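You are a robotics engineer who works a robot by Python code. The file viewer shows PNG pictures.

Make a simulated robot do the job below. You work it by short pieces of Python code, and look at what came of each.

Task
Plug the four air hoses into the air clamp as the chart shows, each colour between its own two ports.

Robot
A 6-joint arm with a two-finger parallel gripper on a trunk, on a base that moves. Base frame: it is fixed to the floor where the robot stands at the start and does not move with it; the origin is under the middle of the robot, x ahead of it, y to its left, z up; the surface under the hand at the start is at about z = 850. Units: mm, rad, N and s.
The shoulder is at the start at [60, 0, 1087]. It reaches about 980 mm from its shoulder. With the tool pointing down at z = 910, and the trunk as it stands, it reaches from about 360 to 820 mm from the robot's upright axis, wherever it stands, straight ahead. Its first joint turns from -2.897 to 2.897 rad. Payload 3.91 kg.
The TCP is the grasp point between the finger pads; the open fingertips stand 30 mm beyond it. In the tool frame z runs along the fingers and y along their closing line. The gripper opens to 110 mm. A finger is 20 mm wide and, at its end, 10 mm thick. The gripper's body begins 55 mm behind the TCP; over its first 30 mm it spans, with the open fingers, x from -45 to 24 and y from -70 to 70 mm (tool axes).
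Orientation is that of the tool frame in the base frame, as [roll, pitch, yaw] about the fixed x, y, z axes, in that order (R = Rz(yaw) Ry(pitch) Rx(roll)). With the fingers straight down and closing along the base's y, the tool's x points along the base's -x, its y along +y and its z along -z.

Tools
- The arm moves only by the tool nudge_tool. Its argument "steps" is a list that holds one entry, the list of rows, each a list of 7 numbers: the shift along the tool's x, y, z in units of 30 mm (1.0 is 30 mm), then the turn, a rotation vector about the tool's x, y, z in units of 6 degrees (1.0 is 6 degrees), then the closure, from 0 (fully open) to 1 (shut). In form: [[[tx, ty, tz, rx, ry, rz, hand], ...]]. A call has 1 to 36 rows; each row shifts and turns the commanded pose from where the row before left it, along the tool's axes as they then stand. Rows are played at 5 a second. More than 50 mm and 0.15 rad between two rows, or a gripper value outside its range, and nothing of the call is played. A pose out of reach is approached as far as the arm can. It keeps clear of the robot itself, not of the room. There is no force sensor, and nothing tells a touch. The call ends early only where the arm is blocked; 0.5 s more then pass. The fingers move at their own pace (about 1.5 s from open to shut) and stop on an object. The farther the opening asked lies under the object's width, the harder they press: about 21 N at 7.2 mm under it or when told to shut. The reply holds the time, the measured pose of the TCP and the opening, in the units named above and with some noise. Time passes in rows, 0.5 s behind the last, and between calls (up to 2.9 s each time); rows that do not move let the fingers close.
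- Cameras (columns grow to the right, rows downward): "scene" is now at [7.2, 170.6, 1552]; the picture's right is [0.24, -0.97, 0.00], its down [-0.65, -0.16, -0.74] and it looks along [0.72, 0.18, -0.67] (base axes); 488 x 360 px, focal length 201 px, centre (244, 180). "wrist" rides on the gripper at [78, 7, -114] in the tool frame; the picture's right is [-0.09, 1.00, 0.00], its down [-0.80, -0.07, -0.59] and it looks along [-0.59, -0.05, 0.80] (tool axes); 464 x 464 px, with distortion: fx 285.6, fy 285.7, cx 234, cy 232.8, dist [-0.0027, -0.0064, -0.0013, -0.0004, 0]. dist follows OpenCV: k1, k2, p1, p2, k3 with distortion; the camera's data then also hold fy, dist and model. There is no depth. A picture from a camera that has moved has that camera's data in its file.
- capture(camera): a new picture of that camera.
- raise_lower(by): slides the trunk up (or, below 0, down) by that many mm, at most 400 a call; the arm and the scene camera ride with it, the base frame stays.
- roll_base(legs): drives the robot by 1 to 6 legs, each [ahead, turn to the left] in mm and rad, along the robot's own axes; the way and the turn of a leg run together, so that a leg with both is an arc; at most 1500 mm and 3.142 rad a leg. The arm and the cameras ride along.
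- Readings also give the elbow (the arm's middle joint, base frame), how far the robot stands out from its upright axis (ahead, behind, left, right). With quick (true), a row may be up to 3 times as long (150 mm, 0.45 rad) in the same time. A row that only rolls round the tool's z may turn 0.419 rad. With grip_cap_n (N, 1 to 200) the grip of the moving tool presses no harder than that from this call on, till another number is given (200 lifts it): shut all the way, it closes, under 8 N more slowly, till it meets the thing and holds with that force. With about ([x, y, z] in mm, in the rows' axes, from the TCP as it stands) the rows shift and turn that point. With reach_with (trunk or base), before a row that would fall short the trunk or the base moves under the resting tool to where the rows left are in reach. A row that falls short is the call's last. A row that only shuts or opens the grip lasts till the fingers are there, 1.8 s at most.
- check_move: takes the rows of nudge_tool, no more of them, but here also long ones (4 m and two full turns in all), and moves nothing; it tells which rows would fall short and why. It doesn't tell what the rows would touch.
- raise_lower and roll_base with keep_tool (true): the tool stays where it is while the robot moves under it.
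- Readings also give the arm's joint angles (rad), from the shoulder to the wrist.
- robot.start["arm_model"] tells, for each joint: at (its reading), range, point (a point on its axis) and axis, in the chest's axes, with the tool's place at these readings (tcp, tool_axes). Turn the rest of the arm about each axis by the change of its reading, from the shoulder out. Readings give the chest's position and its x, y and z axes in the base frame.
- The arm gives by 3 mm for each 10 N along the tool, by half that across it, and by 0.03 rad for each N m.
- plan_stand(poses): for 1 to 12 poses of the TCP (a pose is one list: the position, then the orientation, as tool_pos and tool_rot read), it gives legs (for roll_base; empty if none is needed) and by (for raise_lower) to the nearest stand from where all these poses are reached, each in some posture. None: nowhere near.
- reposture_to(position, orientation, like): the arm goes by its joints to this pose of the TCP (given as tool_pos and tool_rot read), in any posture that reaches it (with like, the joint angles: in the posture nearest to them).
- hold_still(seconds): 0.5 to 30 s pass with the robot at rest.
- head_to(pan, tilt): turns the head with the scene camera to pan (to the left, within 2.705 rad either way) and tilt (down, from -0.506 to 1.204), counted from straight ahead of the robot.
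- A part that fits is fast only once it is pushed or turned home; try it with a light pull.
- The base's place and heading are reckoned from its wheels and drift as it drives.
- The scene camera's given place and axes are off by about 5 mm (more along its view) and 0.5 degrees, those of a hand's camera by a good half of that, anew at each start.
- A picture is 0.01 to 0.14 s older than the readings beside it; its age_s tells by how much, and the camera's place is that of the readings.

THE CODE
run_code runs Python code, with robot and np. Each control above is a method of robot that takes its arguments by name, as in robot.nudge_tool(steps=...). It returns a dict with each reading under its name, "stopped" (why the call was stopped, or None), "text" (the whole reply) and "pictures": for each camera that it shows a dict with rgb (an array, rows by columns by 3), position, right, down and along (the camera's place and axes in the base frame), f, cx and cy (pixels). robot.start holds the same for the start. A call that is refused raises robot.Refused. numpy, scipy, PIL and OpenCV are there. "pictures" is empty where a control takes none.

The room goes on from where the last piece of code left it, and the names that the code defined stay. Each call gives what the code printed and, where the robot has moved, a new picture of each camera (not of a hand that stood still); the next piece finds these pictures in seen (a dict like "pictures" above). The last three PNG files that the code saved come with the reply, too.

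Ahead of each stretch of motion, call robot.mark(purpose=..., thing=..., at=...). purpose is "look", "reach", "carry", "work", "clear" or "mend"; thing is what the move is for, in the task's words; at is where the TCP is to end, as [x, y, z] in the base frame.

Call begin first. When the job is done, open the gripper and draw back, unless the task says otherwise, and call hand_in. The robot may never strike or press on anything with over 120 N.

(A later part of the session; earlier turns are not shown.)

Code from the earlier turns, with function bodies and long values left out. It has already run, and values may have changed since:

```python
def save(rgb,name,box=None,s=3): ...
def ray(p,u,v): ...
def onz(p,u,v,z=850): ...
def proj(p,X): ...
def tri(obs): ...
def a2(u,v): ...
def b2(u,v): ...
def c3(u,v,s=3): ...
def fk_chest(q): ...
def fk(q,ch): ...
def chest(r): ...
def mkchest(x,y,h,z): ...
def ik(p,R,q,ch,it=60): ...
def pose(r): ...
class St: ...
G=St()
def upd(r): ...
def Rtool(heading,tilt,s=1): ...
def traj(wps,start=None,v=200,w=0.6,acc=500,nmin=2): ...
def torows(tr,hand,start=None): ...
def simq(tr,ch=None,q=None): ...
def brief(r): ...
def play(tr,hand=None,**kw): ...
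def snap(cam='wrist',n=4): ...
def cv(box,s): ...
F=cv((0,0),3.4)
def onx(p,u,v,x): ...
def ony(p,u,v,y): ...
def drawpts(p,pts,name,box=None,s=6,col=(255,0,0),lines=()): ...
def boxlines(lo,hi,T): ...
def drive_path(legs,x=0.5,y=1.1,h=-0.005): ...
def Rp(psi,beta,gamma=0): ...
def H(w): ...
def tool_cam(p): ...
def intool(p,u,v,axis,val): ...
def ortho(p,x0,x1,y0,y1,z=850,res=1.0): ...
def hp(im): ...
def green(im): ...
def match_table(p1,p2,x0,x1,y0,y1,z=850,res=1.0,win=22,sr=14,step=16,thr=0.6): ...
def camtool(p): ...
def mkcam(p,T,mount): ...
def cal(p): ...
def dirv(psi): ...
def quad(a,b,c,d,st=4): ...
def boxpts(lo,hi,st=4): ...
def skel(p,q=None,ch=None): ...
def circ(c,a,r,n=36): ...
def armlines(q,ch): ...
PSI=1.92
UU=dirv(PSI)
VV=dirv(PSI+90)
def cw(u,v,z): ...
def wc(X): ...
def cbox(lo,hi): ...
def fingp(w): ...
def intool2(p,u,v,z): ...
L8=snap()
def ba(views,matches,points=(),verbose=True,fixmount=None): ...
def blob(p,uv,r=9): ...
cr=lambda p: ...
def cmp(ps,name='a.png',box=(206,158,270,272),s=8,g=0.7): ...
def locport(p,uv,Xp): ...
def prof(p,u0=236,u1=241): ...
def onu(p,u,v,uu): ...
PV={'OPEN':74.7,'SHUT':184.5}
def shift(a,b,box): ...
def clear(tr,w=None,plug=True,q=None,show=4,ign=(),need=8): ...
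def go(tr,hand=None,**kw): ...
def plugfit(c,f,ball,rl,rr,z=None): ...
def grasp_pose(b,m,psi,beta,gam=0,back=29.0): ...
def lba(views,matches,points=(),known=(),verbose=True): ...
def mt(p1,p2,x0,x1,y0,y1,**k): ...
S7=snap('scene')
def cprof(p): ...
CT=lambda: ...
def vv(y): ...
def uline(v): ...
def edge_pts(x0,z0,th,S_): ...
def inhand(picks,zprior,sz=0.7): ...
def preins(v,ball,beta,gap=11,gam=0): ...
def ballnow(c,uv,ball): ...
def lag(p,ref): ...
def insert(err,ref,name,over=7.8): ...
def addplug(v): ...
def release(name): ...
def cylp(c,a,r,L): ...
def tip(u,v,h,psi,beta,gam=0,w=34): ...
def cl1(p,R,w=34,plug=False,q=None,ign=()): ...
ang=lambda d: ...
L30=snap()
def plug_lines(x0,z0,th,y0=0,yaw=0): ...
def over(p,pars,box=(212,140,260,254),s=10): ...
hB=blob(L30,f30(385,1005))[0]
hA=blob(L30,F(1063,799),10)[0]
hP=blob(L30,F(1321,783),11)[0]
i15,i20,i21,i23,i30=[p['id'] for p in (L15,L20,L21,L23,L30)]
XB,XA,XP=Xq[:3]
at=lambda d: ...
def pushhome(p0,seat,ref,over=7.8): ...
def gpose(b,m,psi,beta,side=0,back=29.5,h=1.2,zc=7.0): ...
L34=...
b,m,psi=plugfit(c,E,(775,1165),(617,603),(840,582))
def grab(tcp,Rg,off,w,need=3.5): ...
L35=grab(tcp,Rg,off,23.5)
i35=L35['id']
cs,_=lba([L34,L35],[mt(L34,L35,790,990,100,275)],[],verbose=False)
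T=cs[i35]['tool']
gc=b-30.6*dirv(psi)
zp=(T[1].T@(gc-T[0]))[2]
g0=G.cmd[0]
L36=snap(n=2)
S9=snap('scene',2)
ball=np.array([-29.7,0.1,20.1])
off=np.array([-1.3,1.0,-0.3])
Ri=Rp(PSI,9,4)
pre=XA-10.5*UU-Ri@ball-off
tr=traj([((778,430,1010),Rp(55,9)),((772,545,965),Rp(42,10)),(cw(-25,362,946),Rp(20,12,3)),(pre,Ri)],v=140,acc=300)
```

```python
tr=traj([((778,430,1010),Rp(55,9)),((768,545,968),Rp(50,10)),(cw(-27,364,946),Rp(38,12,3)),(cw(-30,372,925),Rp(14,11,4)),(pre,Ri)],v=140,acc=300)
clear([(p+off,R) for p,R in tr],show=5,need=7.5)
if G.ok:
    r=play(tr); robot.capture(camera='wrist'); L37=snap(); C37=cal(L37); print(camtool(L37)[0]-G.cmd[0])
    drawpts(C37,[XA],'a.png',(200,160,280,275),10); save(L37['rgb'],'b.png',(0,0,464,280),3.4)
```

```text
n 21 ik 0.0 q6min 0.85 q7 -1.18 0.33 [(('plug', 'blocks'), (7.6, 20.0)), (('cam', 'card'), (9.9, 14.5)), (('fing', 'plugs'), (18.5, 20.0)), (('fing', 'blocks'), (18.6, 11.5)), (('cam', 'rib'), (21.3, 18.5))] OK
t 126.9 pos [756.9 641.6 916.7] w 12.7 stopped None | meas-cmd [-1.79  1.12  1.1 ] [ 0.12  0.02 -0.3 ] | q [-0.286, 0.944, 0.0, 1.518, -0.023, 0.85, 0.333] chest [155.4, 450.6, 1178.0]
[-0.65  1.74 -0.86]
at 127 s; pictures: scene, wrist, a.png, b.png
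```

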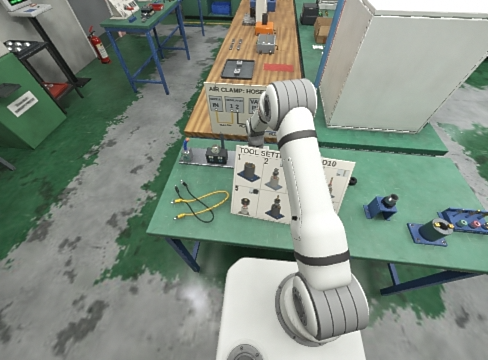

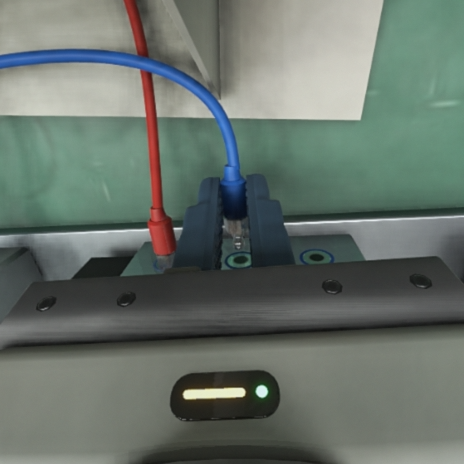

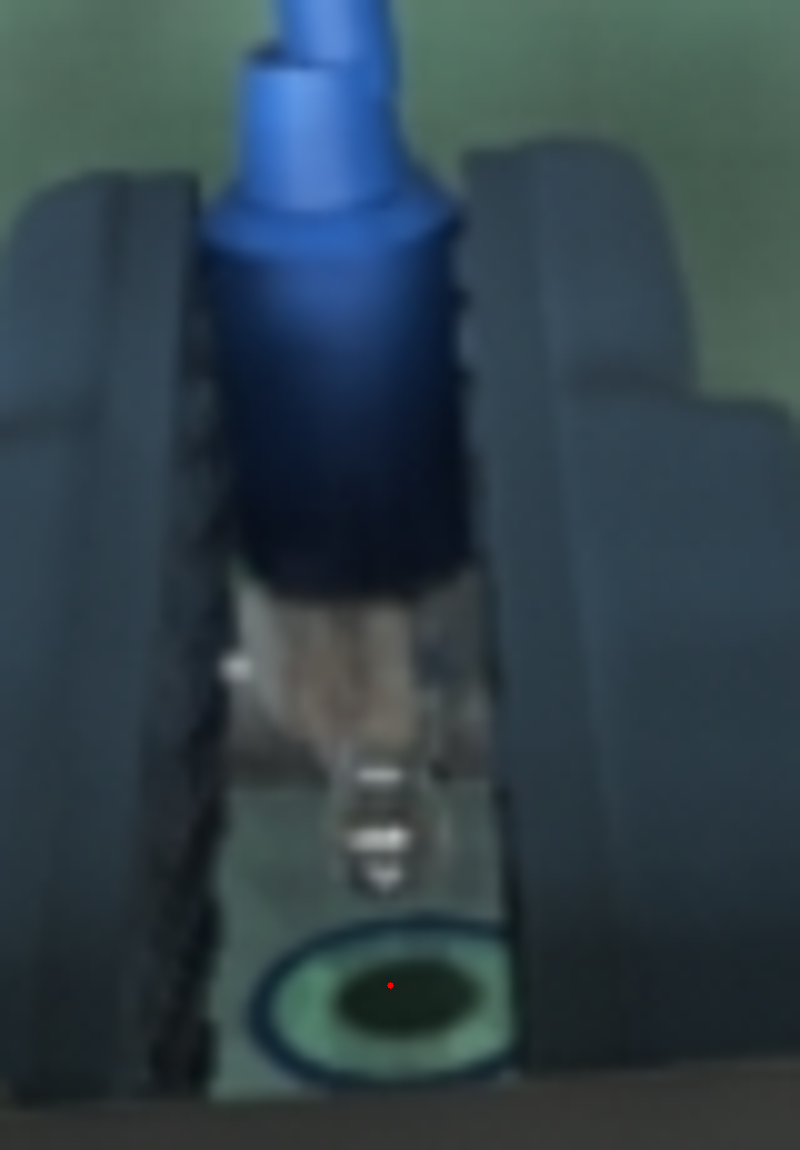

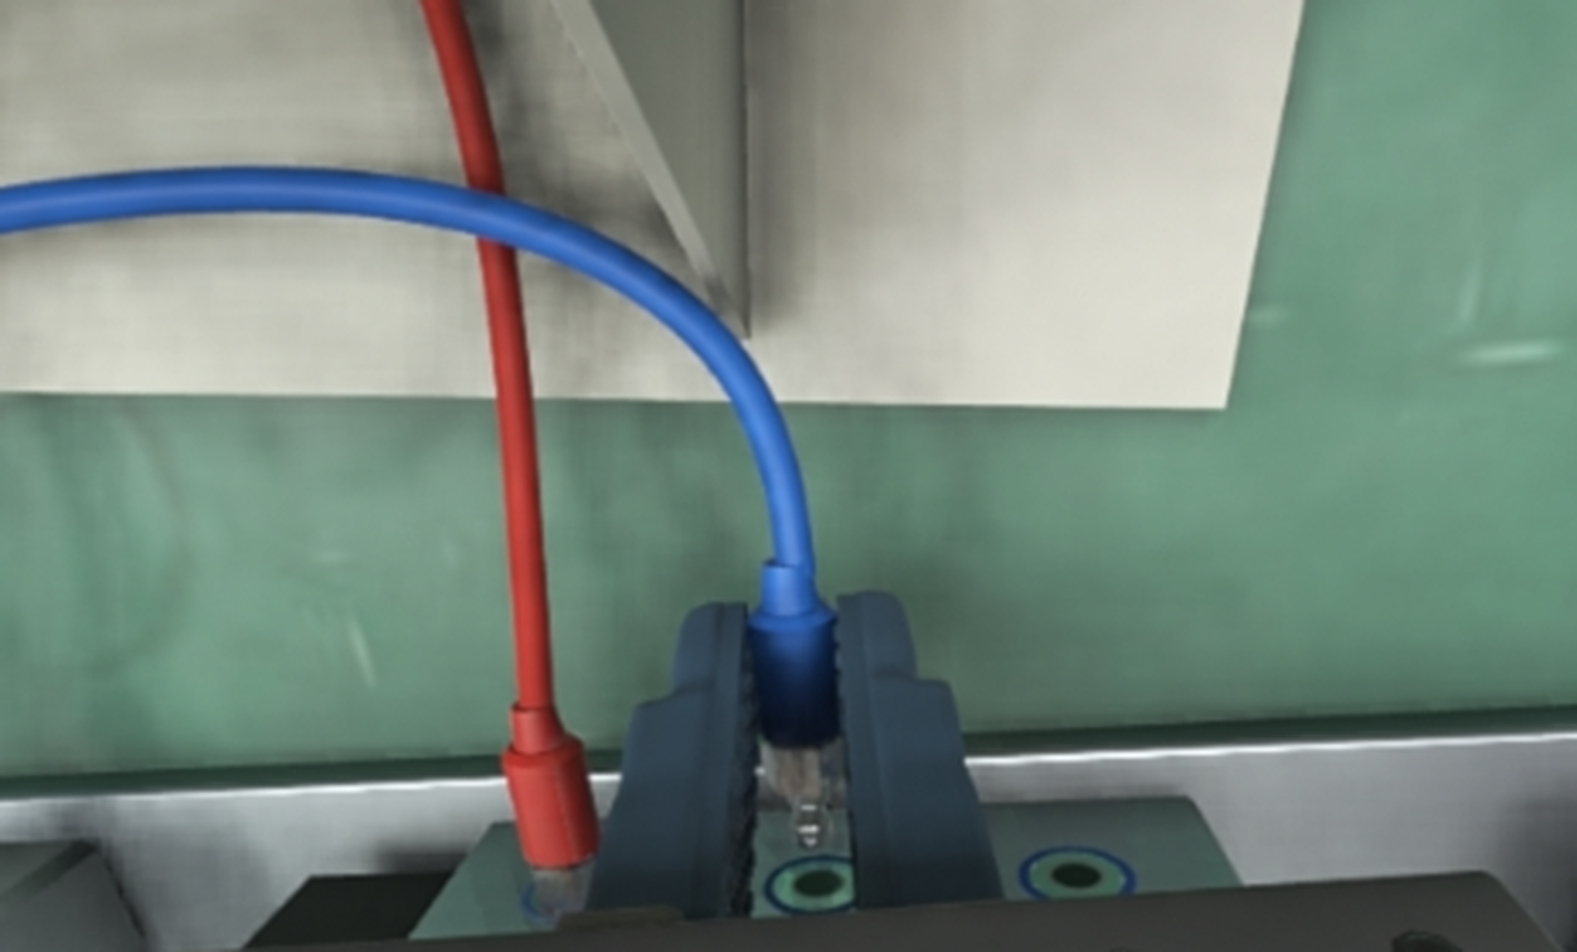

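```python
XF=np.array([722.38,712.28,852.07]); f37=cv((200,160),10); i37=L37['id']
hA7=blob(L37,f37(407,998))[0]; hP7=blob(L37,F(1075,875),10)[0]
kn30=[(i30,XB,hB),(i30,XA,hA),(i30,XP,hP),(i30,XF,F(1495,291))]
cs,_=lba([L30,L37],[mt(L30,L37,715,790,500,720,step=10,win=16)],[],known=kn30+[(i37,XA,hA7),(i37,XP,hP7),(i37,XF,F(1226,408))])
c=cs[i37]; T=c['tool']; print([np.round(proj(c,X)-uv,2) for X,uv in ((XA,hA7),(XP,hP7),(XF,F(1226,408)))])
bl,hx,th=inhand([44,190,232,578,np.nan,880],24.4,0.5)
bt=ballnow(c,f37(388,840),bl); err=wc(XA)-wc(T[0]+T[1]@bt); print('ball in tool',bt,'port - ball',err)
```

```text
matches 39 49 44
39 [ 0.55  0.45 -0.29] [-0.   -0.   -0.01] vs cmd [-1.21  0.93 -1.1 ] [-0.08 -0.06  0.02]
49 [-0.42 -1.18 -0.6 ] [-0.07  0.01  0.04] vs cmd [-1.07  0.56 -1.47] [-0.01  0.05 -0.27]
[array([ 0.34, -0.11]), array([-0.02, -0.01]), array([-0.16, -0.12])]
x0 0.63 z0 24.65 nose-down in tool -8.6 deg ball [-29.67   0.    20.09] hex [-19.18   0.    21.67] res [-1.18  0.26  0.33  0.94 -0.4   0.51]
ball in tool [-29.67   0.16  20.09] port - ball [10.35  0.51  1.18]
at 127 s; pictures: none, as the robot has not moved
```

```python
I4=insert(np.array([10.35,0.3,1.1]),T[0]-L37['cmd'][0],"blue hose into the valve's A port")
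```

```text
t 128.0 pos [768.9 641.9 916.5] w 12.7 stopped None | meas-cmd [-2.82  0.69 -0.2 ] [-0.    0.25 -0.17] | q [-0.281, 0.965, 0.0, 1.468, -0.021, 0.883, 0.325] chest [155.0, 450.7, 1178.0]
lag at entry 2.9
t 129.2 pos [779.3 644.  917.5] w 12.7 stopped None | meas-cmd [-8.11  2.26  0.8 ] [-0.13  0.87 -0.26] | q [-0.276, 0.995, 0.0, 1.407, -0.019, 0.93, 0.318] chest [154.4, 450.4, 1178.9]
lag pushed 8.9 -> past seat by -1.1
t 130.1 pos [778.8 643.8 917. ] w 12.7 stopped None | meas-cmd [2.68 2.44 0.3 ] [ 0.18 -0.15 -0.25] | q [-0.278, 0.976, 0.0, 1.442, -0.024, 0.89, 0.323] chest [157.0, 451.5, 1178.7]
lag pulled -3.2
at 130 s; pictures: scene, wrist, a.png
```

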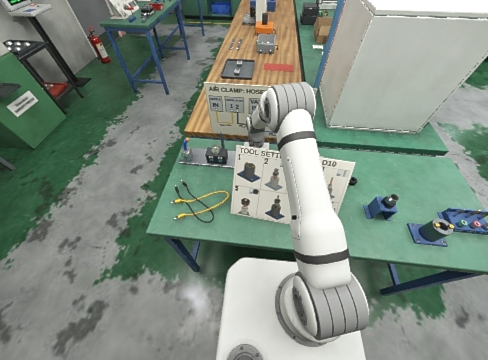

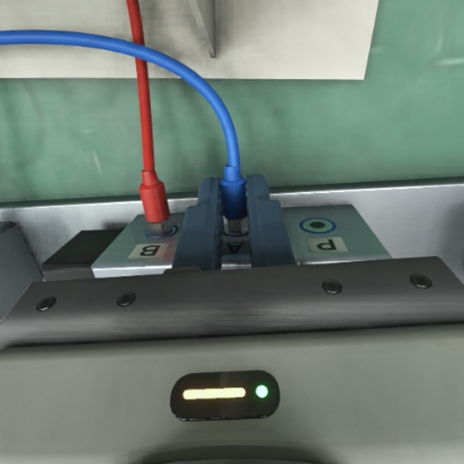

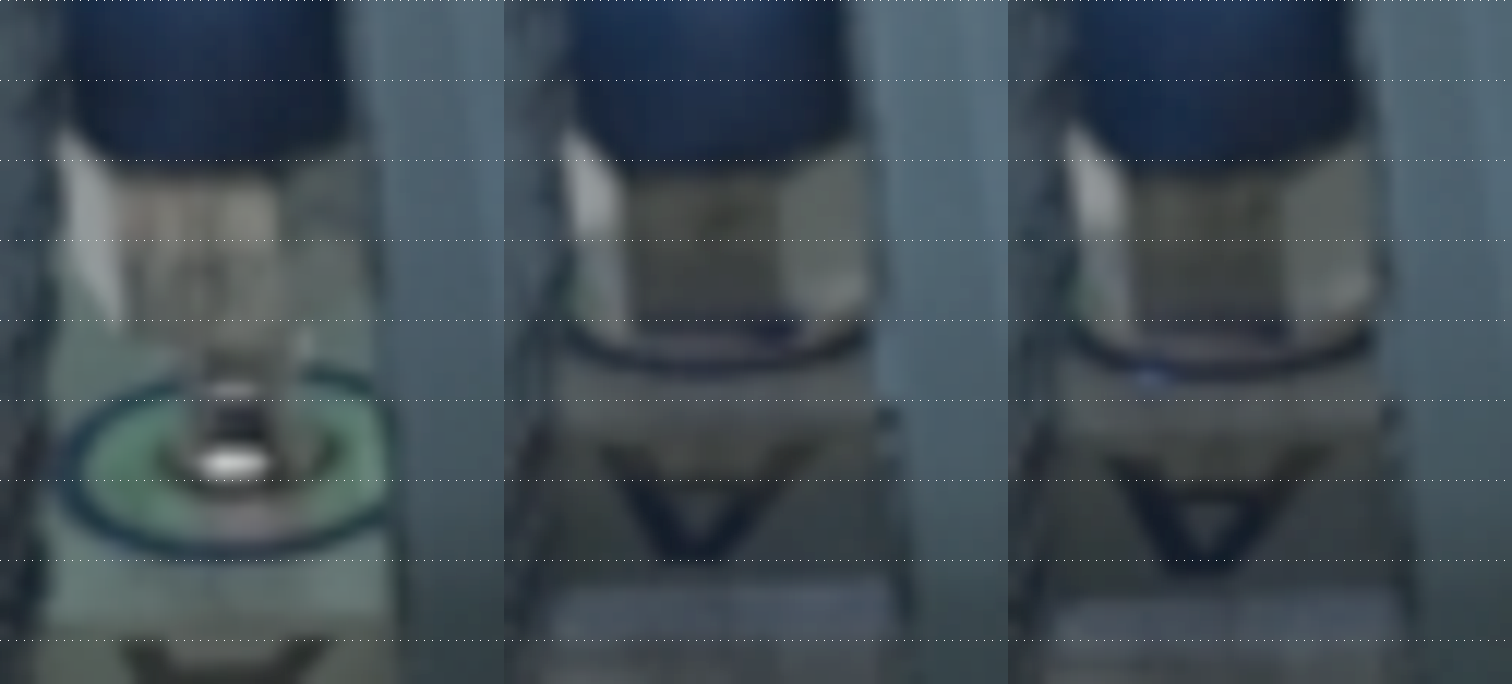

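```python
addplug(PV['A'])
S10=snap('scene',8); save(S10['rgb'],'a.png',(160,170,240,235),17)
Z=cv((140,120),9)
for n,uv in dict(k2=(402,577),k2tip=(373,545),k1=(332,622),k1tip=(320,592),y2=(345,727),y2tip=(290,741),y1=(367,862),y1tip=(316,886)).items(): print(n,onz(S7,*Z(*uv),z=857))
for beta,gam in ((9,0),(9,10),(6,12),(9,15)):
    bl=np.array([-30,0,20.3]); print(beta,gam,cl1(*preins(PV['P'],bl,beta,gap=10,gam=gam),w=13),cl1(*preins(PV['P'],bl,beta,gap=-10.6,gam=gam),w=13))
```

```text
k2 [649.29 972.07 857.  ]
k2tip [667.06 994.21 857.  ]
k1 [616.33 998.37 857.  ]
k1tip [ 633.48 1011.22  857.  ]
y2 [557.21 969.94 857.  ]
y2tip [545.41 993.93 857.  ]
y1 [488.22 934.11 857.  ]
y1tip [472.74 953.44 857.  ]
9 0 [(15.3, 'cam', 'card'), (17.4, 'fing', 'plugs'), (25.8, 'fing', 'blocks'), (33.5, 'body', 'silencer')] [(5.4, 'fing', 'blocks'), (17.4, 'fing', 'plugs'), (20.5, 'fing', 'silencer'), (24.0, 'fing', 'plate')]
9 10 [(13.7, 'cam', 'card'), (19.9, 'fing', 'plugs'), (25.2, 'fing', 'blocks'), (31.8, 'fing', 'plate')] [(5.2, 'fing', 'blocks'), (20.0, 'fing', 'plugs'), (21.0, 'fing', 'silencer'), (21.2, 'fing', 'plate')]
6 12 [(9.4, 'cam', 'card'), (19.6, 'fing', 'plugs'), (26.9, 'fing', 'blocks'), (30.5, 'fing', 'plate')] [(6.3, 'fing', 'blocks'), (19.5, 'fing', 'plate'), (19.6, 'fing', 'plugs'), (23.7, 'fing', 'silencer')]
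9 15 [(13.9, 'cam', 'card'), (19.7, 'fing', 'plugs'), (24.8, 'fing', 'blocks'), (31.0, 'fing', 'plate')] [(4.5, 'fing', 'blocks'), (19.7, 'fing', 'plugs'), (19.9, 'fing', 'plate'), (21.3, 'fing', 'silencer')]
at 130 s; pictures: a.png
```

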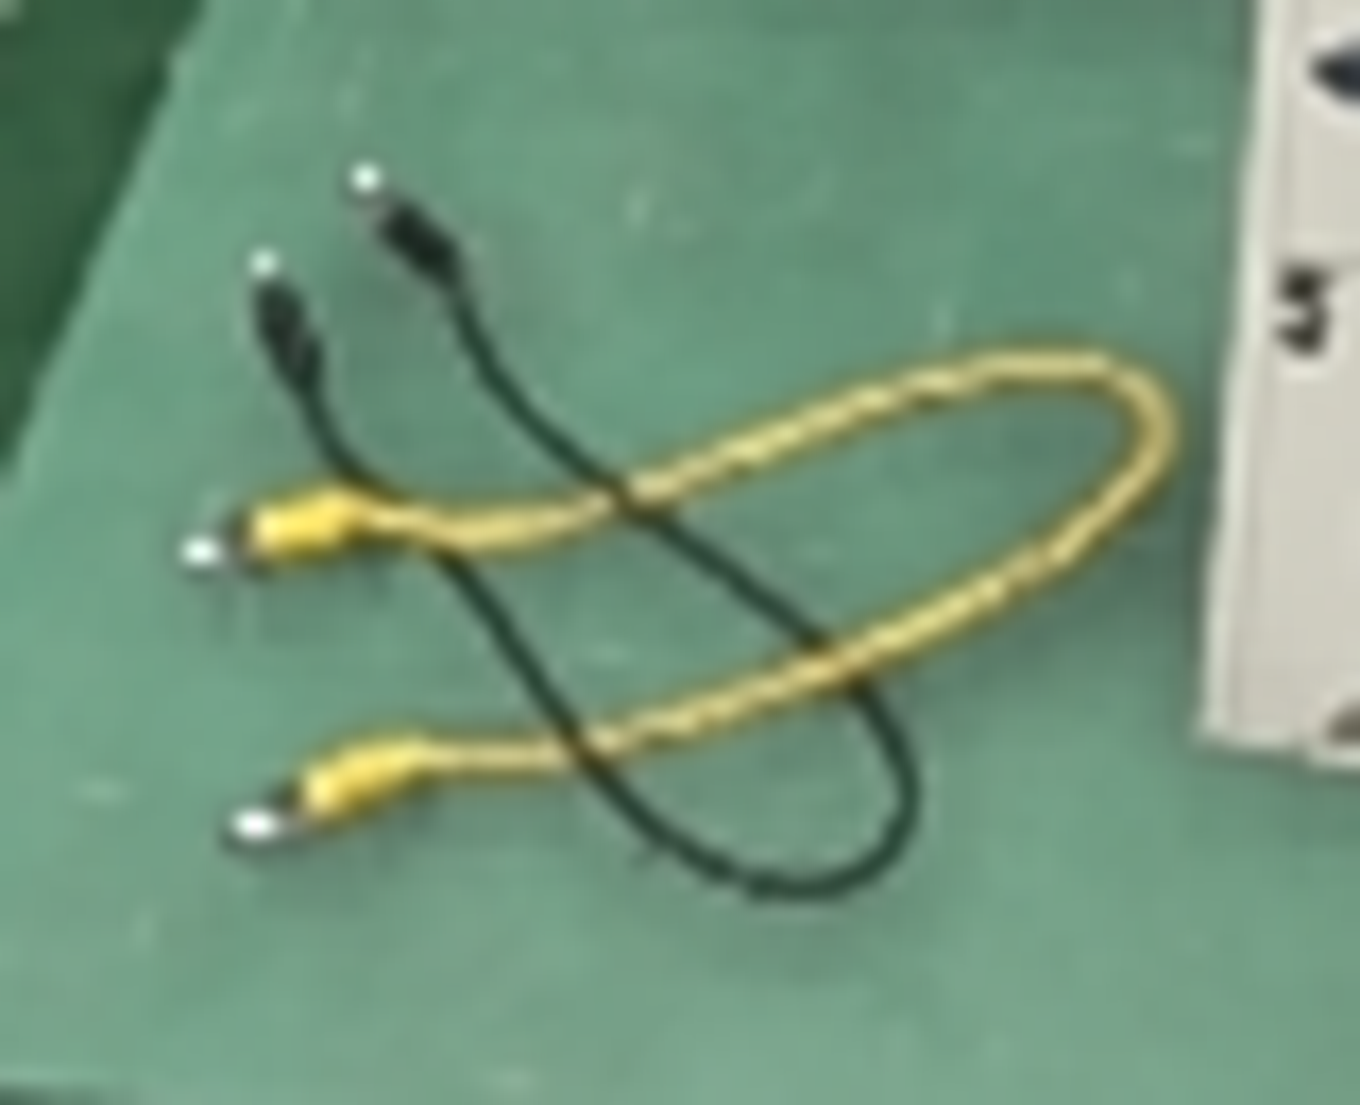

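```python
pn,t1=release("blue hose in the valve's A port")
t2=traj([(pn+[-1,1,26],Rp(PSI+4,12,3)),(cw(-22,450,948),Rp(22,12,3)),(cw(-50,540,962),Rp(35,10)),((655,972,958),Rp(50,9))],start=t1[-1],v=180,acc=300)
clear(t2,w=30,plug=False,show=5,need=4.5)
if G.ok:
    r=play(t1,hand=[1.0]*(len(t1)-1)+[H(30)])
    robot.mark(purpose="reach",thing="black hose, first plug",at=[647,968,881])
    r=play(t2); L38=snap(); C38=cal(L38); print(camtool(L38)[0]-G.cmd[0])
    save(L38['rgb'],'a.png',(0,0,464,280),3.4); save(L38['rgb'],'b.png',(170,80,310,210),10)
```

```text
n 15 ik 0.0 q6min 0.92 q7 -0.0 0.3 [(('cam', 'card'), (1.1, 5.5)), (('fing', 'blocks'), (3.9, 0.0)), (('fing', 'plugs'), (6.7, 0.0)), (('fing', 'silencer'), (18.9, 0.0)), (('wrist', 'chart'), (25.7, 2.0))] TIGHT
at 130 s; pictures: none, as the robot has not moved
```

```python
t2=traj([(pn+[-2,1,26],Rp(PSI+2,11,3)),(cw(-22,440,945),Rp(8,13,4)),(cw(-28,520,962),Rp(12,12,4)),(cw(-75,615,972),Rp(32,10)),((655,972,958),Rp(50,9))],start=t1[-1],v=180,acc=300)
clear(t2,w=30,plug=False,show=5,need=3.8)
bad=[k for k in (cl1(p,R,w=30)[0] for p,R in t2[1:]) if k[0]<6]; print(bad)
if G.ok and not bad:
    robot.mark(purpose="clear",thing="blue hose in the valve's A port",at=list(np.round(pn+[0,0,26],1)))
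    r=play(t1,hand=[1.0]*(len(t1)-1)+[H(30)])
    robot.mark(purpose="reach",thing="black hose, first plug",at=[647,968,881])
    r=play(t2); L38=snap(); C38=cal(L38); print(camtool(L38)[0]-G.cmd[0])
    save(L38['rgb'],'a.png',(0,0,464,280),3.4); save(L38['rgb'],'b.png',(170,80,310,210),10)
```

```text
n 14 ik 0.0 q6min 0.91 q7 -0.0 0.34 [(('fing', 'blocks'), (4.1, 0.0)), (('fing', 'plugs'), (6.7, 0.0)), (('cam', 'card'), (8.9, 3.5)), (('fing', 'silencer'), (19.1, 0.0)), (('body', 'silencer'), (27.8, 0.0))] OK
[]
t 131.1 pos [778.9 643.9 917.7] w 30.1 stopped None | meas-cmd [-0.72  2.42  1.  ] [ 0.18 -0.15 -0.25] | q [-0.278, 0.977, 0.0, 1.436, -0.024, 0.894, 0.321] chest [155.9, 451.7, 1178.8]
t 134.3 pos [654.1 975.  957.9] w 30.1 stopped None | meas-cmd [-0.9  3.  -0.1] [-0.01 -0.11 -0.05] | q [-0.817, 1.114, 0.0, 1.004, -0.002, 1.182, 0.0] chest [155.7, 451.8, 1178.8]
[-1.94  0.44  0.04]
at 134 s; pictures: scene, wrist, a.png, b.png
```

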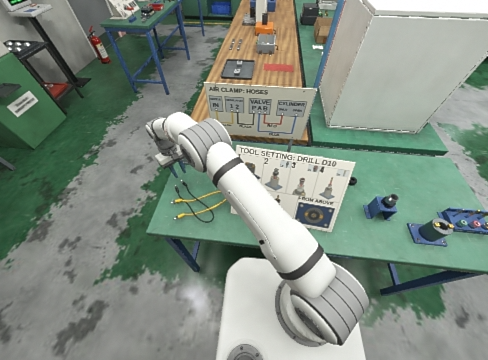

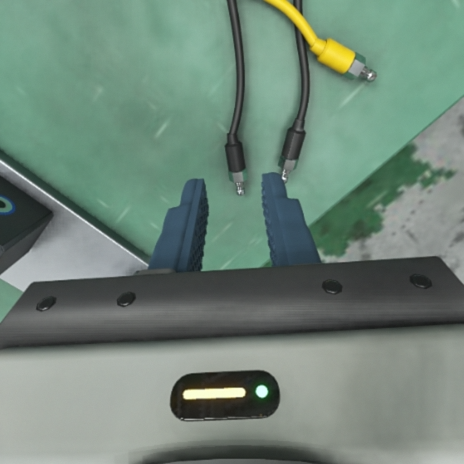

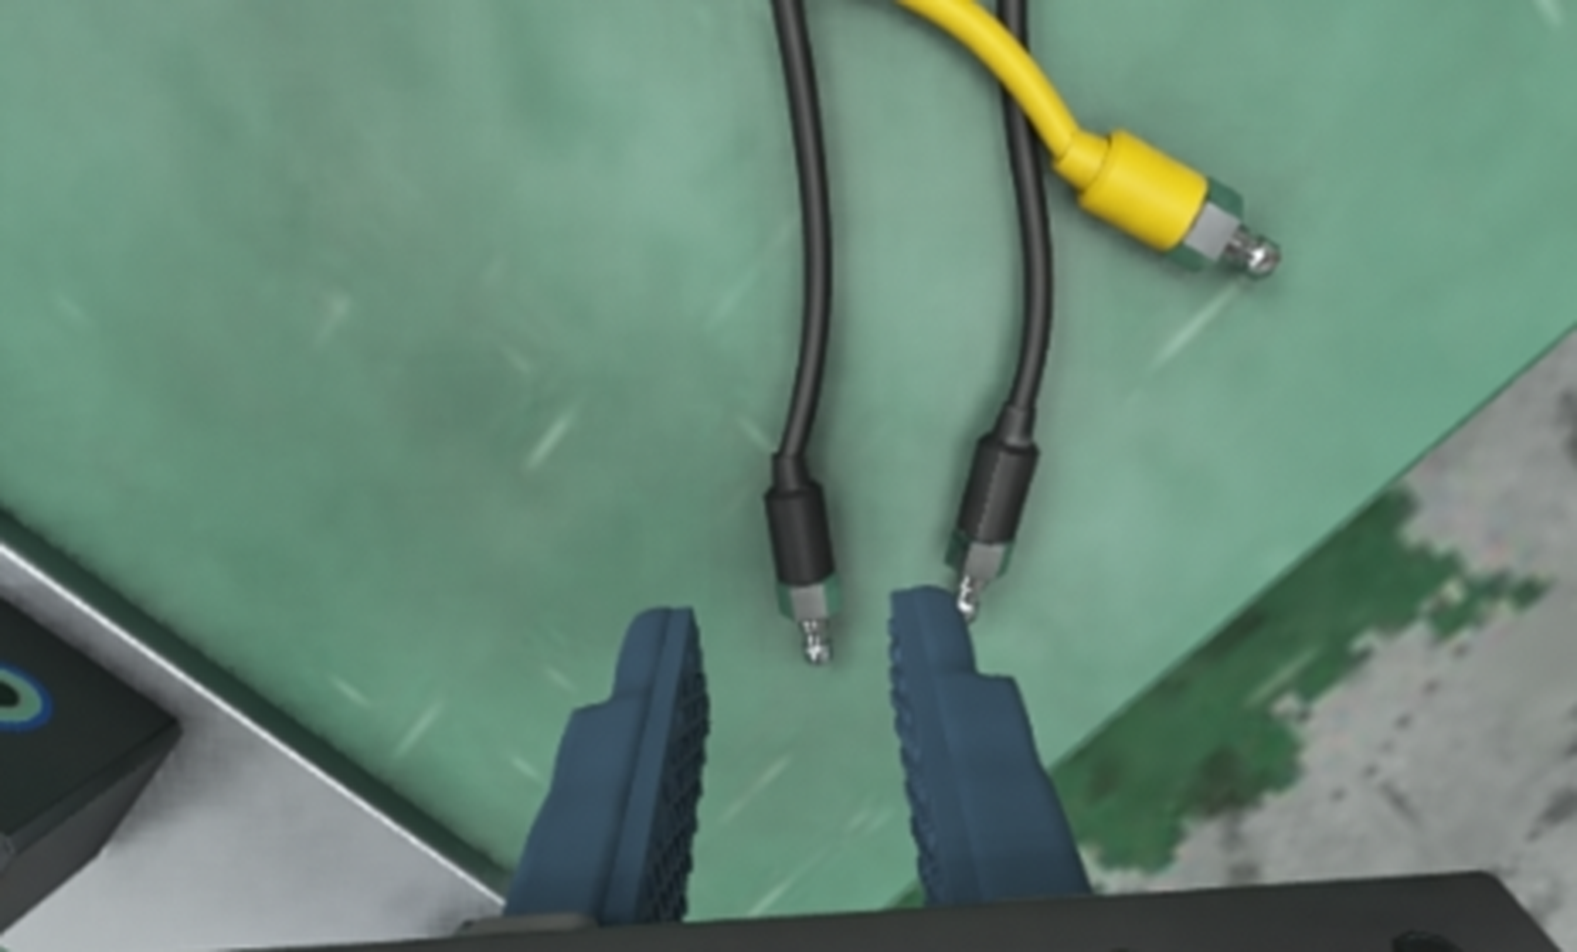

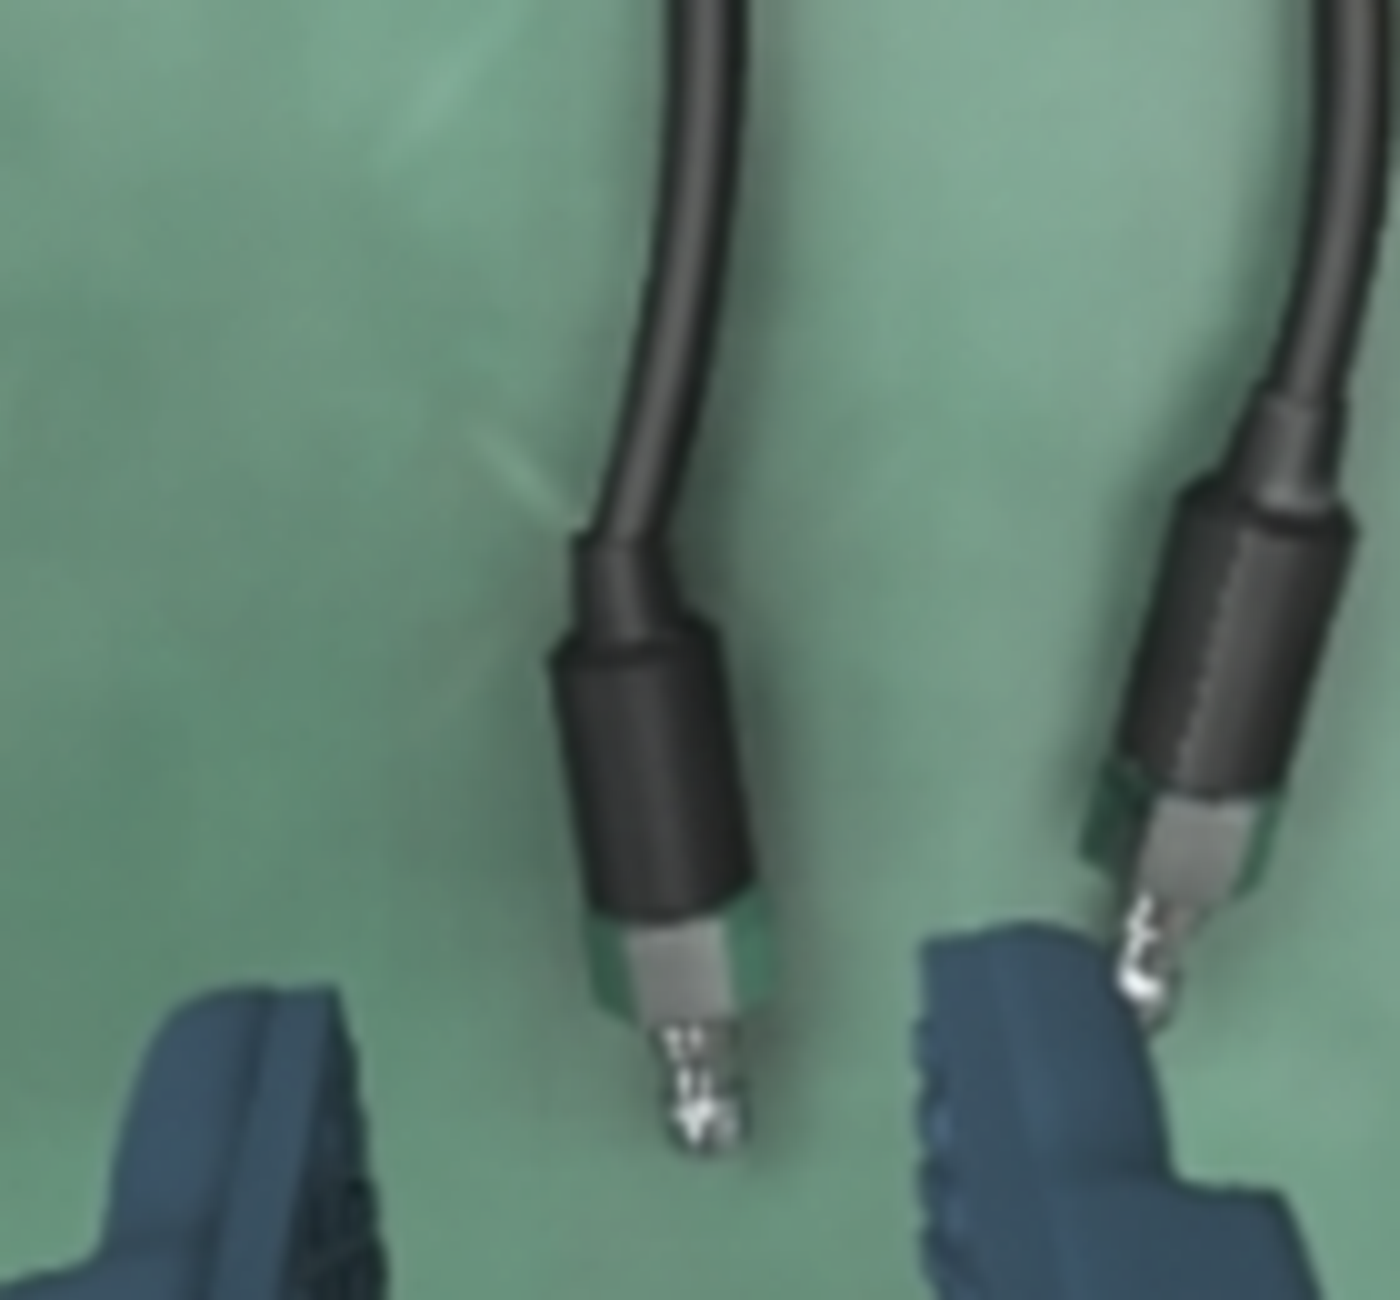

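```python
f38=cv((170,80),10); b,m,psi=plugfit(C38,f38,(703,1115),(550,662),(716,632))
off=np.array([-1.6,1.0,-0.2]); tcp,Rg=gpose(b,m,psi,9,h=1.4); print(tcp)
def grab2(tcp,Rg,off,w,need=4,mid=28):
    tr=traj([(tcp-off+[0,0,mid],Rg),(tcp-off,Rg)],v=130,acc=300); clear([(p+off,R) for p,R in tr],w=w,plug=False,need=need); assert G.ok
    hs=list(np.linspace(G.hand,H(w),3))+[H(w)]*(len(tr)-2)+[1.0]; tr=tr+[tr[-1],tr[-1]]
    play(tr,hand=hs); p=snap(); print(camtool(p)[0]-G.cmd[0]); cmp([L8,p],box=(212,162,260,254),s=10); return p
L39=grab2(tcp,Rg,off,28)
```

```text
ball [664.78 989.3  856.44] rear [642.46 958.81 856.44] len 37.77 dia 12.87 psi 53.8
[649.59 968.55 881.25]
n 6 ik 0.0 q6min 1.07 q7 -0.06 -0.01 [(('body', 'blocks'), (68.6, 5.0)), (('body', 'nozzle'), (72.8, 3.0)), (('body', 'plate'), (87.3, 5.0)), (('wrist', 'blocks'), (94.3, 5.0))] OK
t 136.6 pos [649.8 968.4 882.4] w 12.9 stopped None | meas-cmd [-1.39  0.85  0.95] [-0.1  -0.04  0.22] | q [-0.82, 1.223, 0.0, 1.0, -0.012, 1.075, -0.061] chest [155.9, 451.7, 1178.8]
[-0.86  1.02 -1.23]
at 137 s; pictures: scene, wrist, a.png
```

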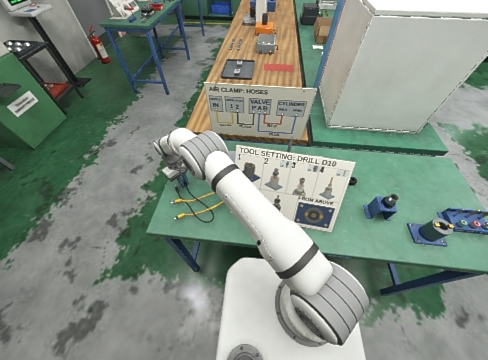

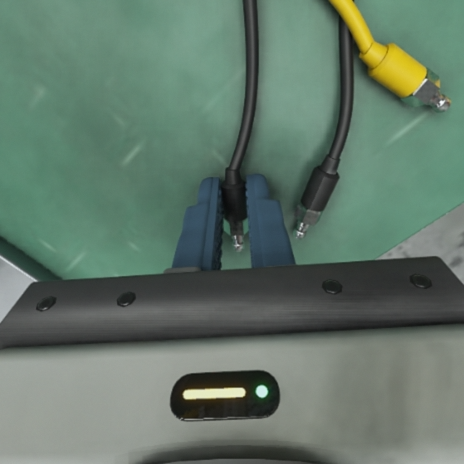

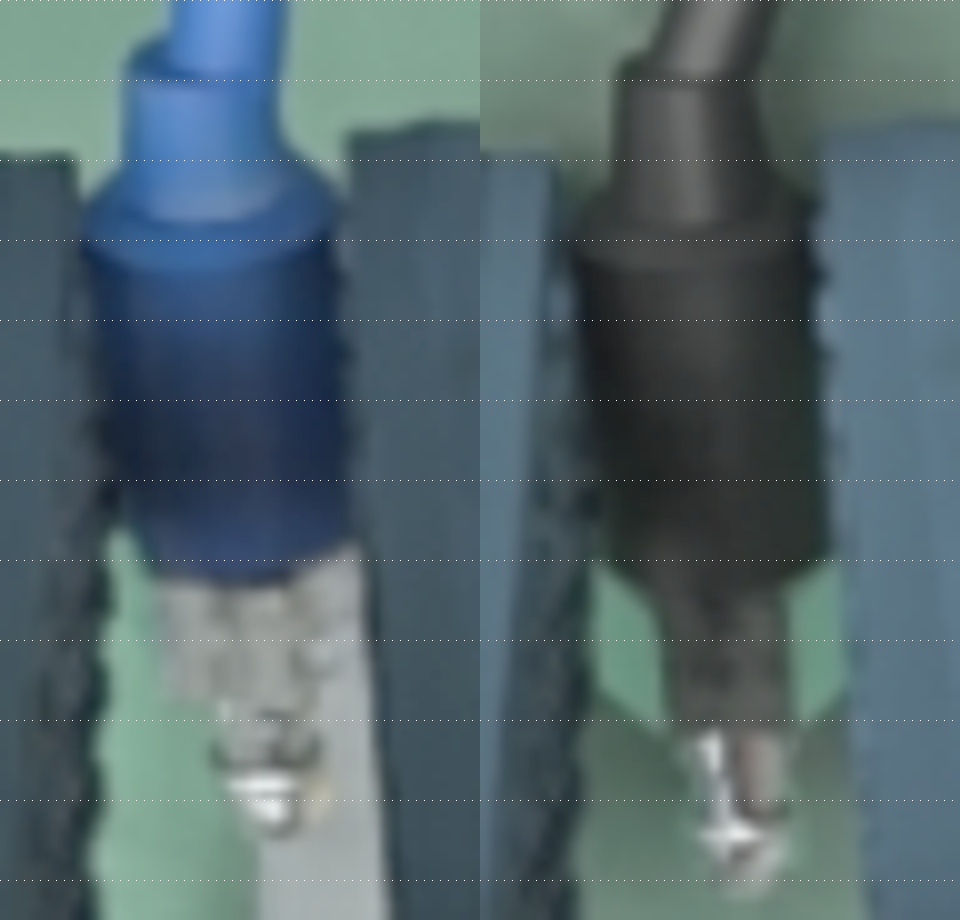

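```python
def zprior(pa,pg,gc,box):
    cs,_=lba([pa,pg],[mt(pa,pg,*box)],[],verbose=False); T=cs[pg['id']]['tool']; zp=(T[1].T@(gc-T[0]))[2]; print('z prior',round(zp,2),'off',T[0]-pg['cmd'][0]); return zp
zp=zprior(L38,L39,b-30.6*dirv(psi),(560,760,820,1050))
ball,hexf,th=inhand([78,223,265,598,733,897],zp)
g0=G.cmd[0]
tr=traj([(g0+[8,-8,22],Rp(48,9)),((700,860,922),Rp(20,9)),(cw(-36,490,924),Rp(0,9))],v=140,acc=300)
robot.mark(purpose="carry",thing="black hose to the valve's P port",at=list(np.round(cw(-14,415,916),1)))
r=go(tr); robot.capture(camera='wrist'); robot.capture(camera='wrist'); L40=snap(); S11=snap('scene')
save(L40['rgb'],'a.png',(0,0,464,280),3.4); save(S11['rgb'],'b.png',(140,120,260,250),9)
```

```text
matches 54 55 113
z prior 24.23 off [-1.26  0.48 -1.21]
x0 -1.22 z0 25.07 nose-down in tool -7.6 deg ball [-31.58   0.    21.  ] hex [-21.06   0.    22.41] res [-1.34 -0.33 -0.06  2.48 -0.14 -1.05  1.2 ]
n 12 ik 0.0 q6min 0.91 q7 -0.05 0.43 [(('plug', 'blocks'), (25.7, 9.0)), (('body', 'gauge'), (27.0, 11.0)), (('cam', 'card'), (32.1, 11.0)), (('plug', 'plate'), (32.4, 11.0))] OK
t 139.5 pos [747.2 759.3 925.8] w 12.9 stopped None | meas-cmd [ 0.8  -0.22  1.8 ] [-0.09 -0.29  0.05] | q [-0.447, 0.988, 0.0, 1.384, 0.094, 0.908, 0.436] chest [156.0, 451.3, 1178.8]
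at 139 s; pictures: scene, wrist, a.png, b.png
```

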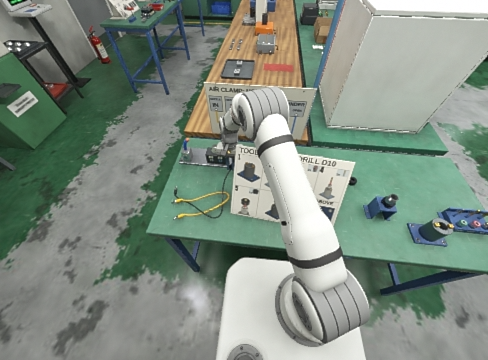

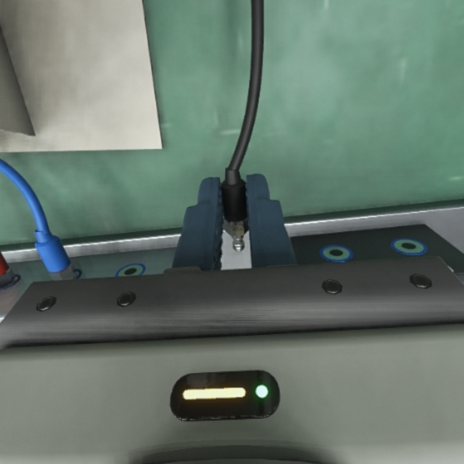

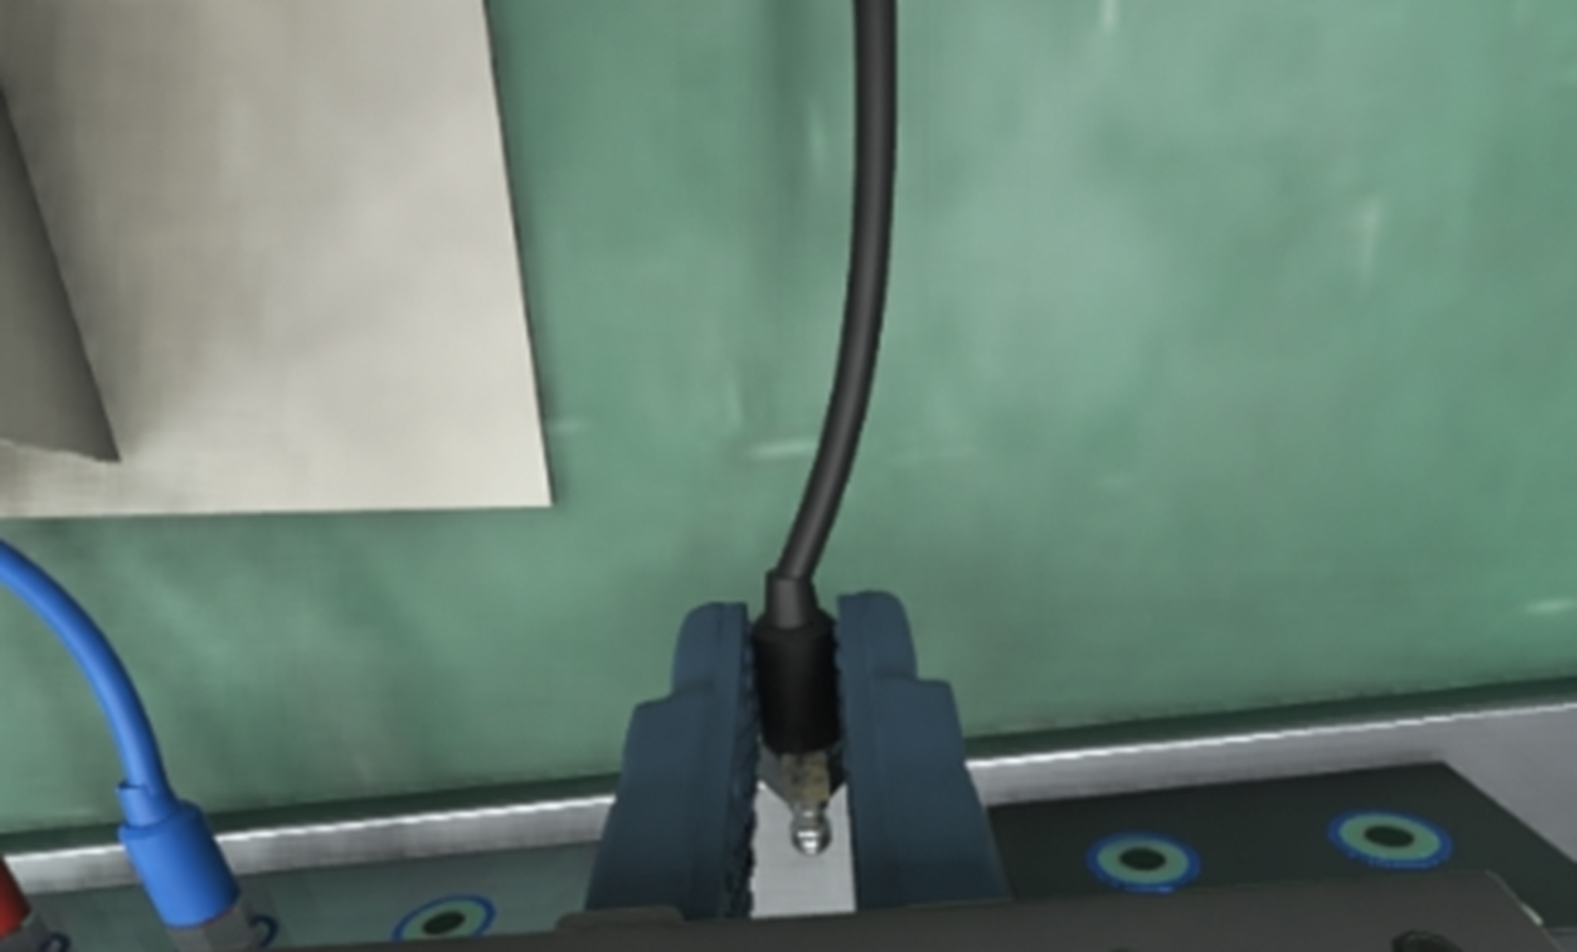

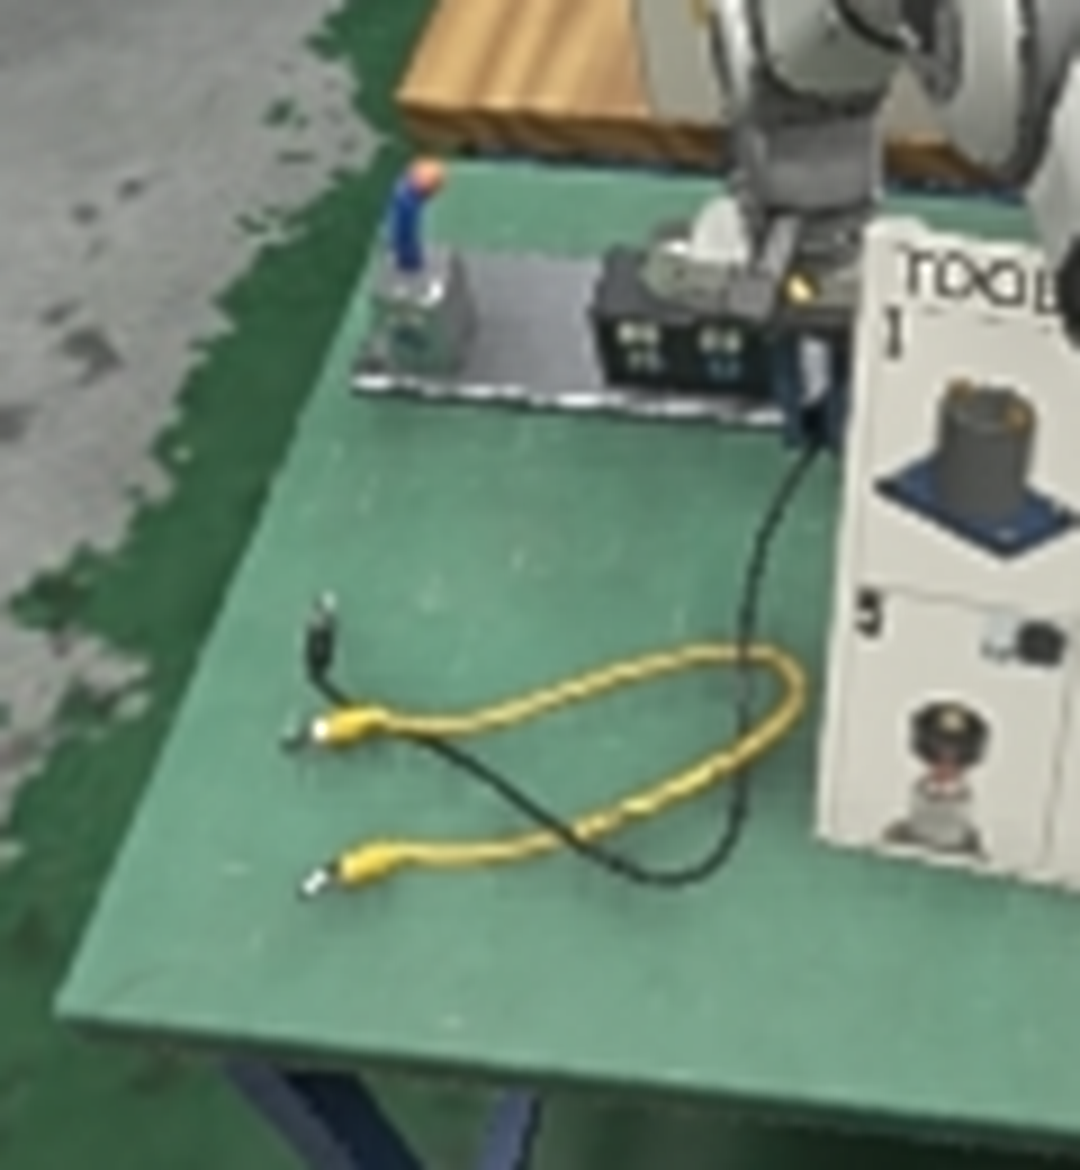

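```python
ball=np.array([-31.3,0.1,20.7]); off=np.array([-1.0,0.6,-1.1])
Ri=Rp(PSI,8); pre=XP-10*UU-Ri@ball-off
tr=traj([(pre+30*VV+[-1,0,2],Rp(PSI,9)),(pre,Ri)],v=100,acc=300)
clear([(p+off,R) for p,R in tr],show=5,need=6.5)
if G.ok:
    r=play(tr); robot.capture(camera='wrist'); L41=snap(); C41=cal(L41); print(camtool(L41)[0]-G.cmd[0])
    drawpts(C41,[XP],'a.png',(200,162,280,275),10); save(L41['rgb'],'b.png',(0,0,464,280),3.4)
```

```text
n 6 ik 0.0 q6min 0.82 q7 0.31 0.42 [(('cam', 'card'), (7.8, 1.5)), (('plug', 'blocks'), (8.5, 5.0)), (('fing', 'plugs'), (17.0, 5.0)), (('plug', 'plate'), (23.4, 5.0)), (('fing', 'blocks'), (26.5, 5.0))] OK
t 141.1 pos [754.9 684.5 919.1] w 12.9 stopped None | meas-cmd [-0.7   0.64  2.19] [-0.08 -0.21 -0.04] | q [-0.337, 0.948, 0.0, 1.501, 0.063, 0.824, 0.314] chest [155.9, 451.8, 1178.8]
[-0.53  1.35 -0.35]
at 141 s; pictures: scene, wrist, a.png, b.png
```

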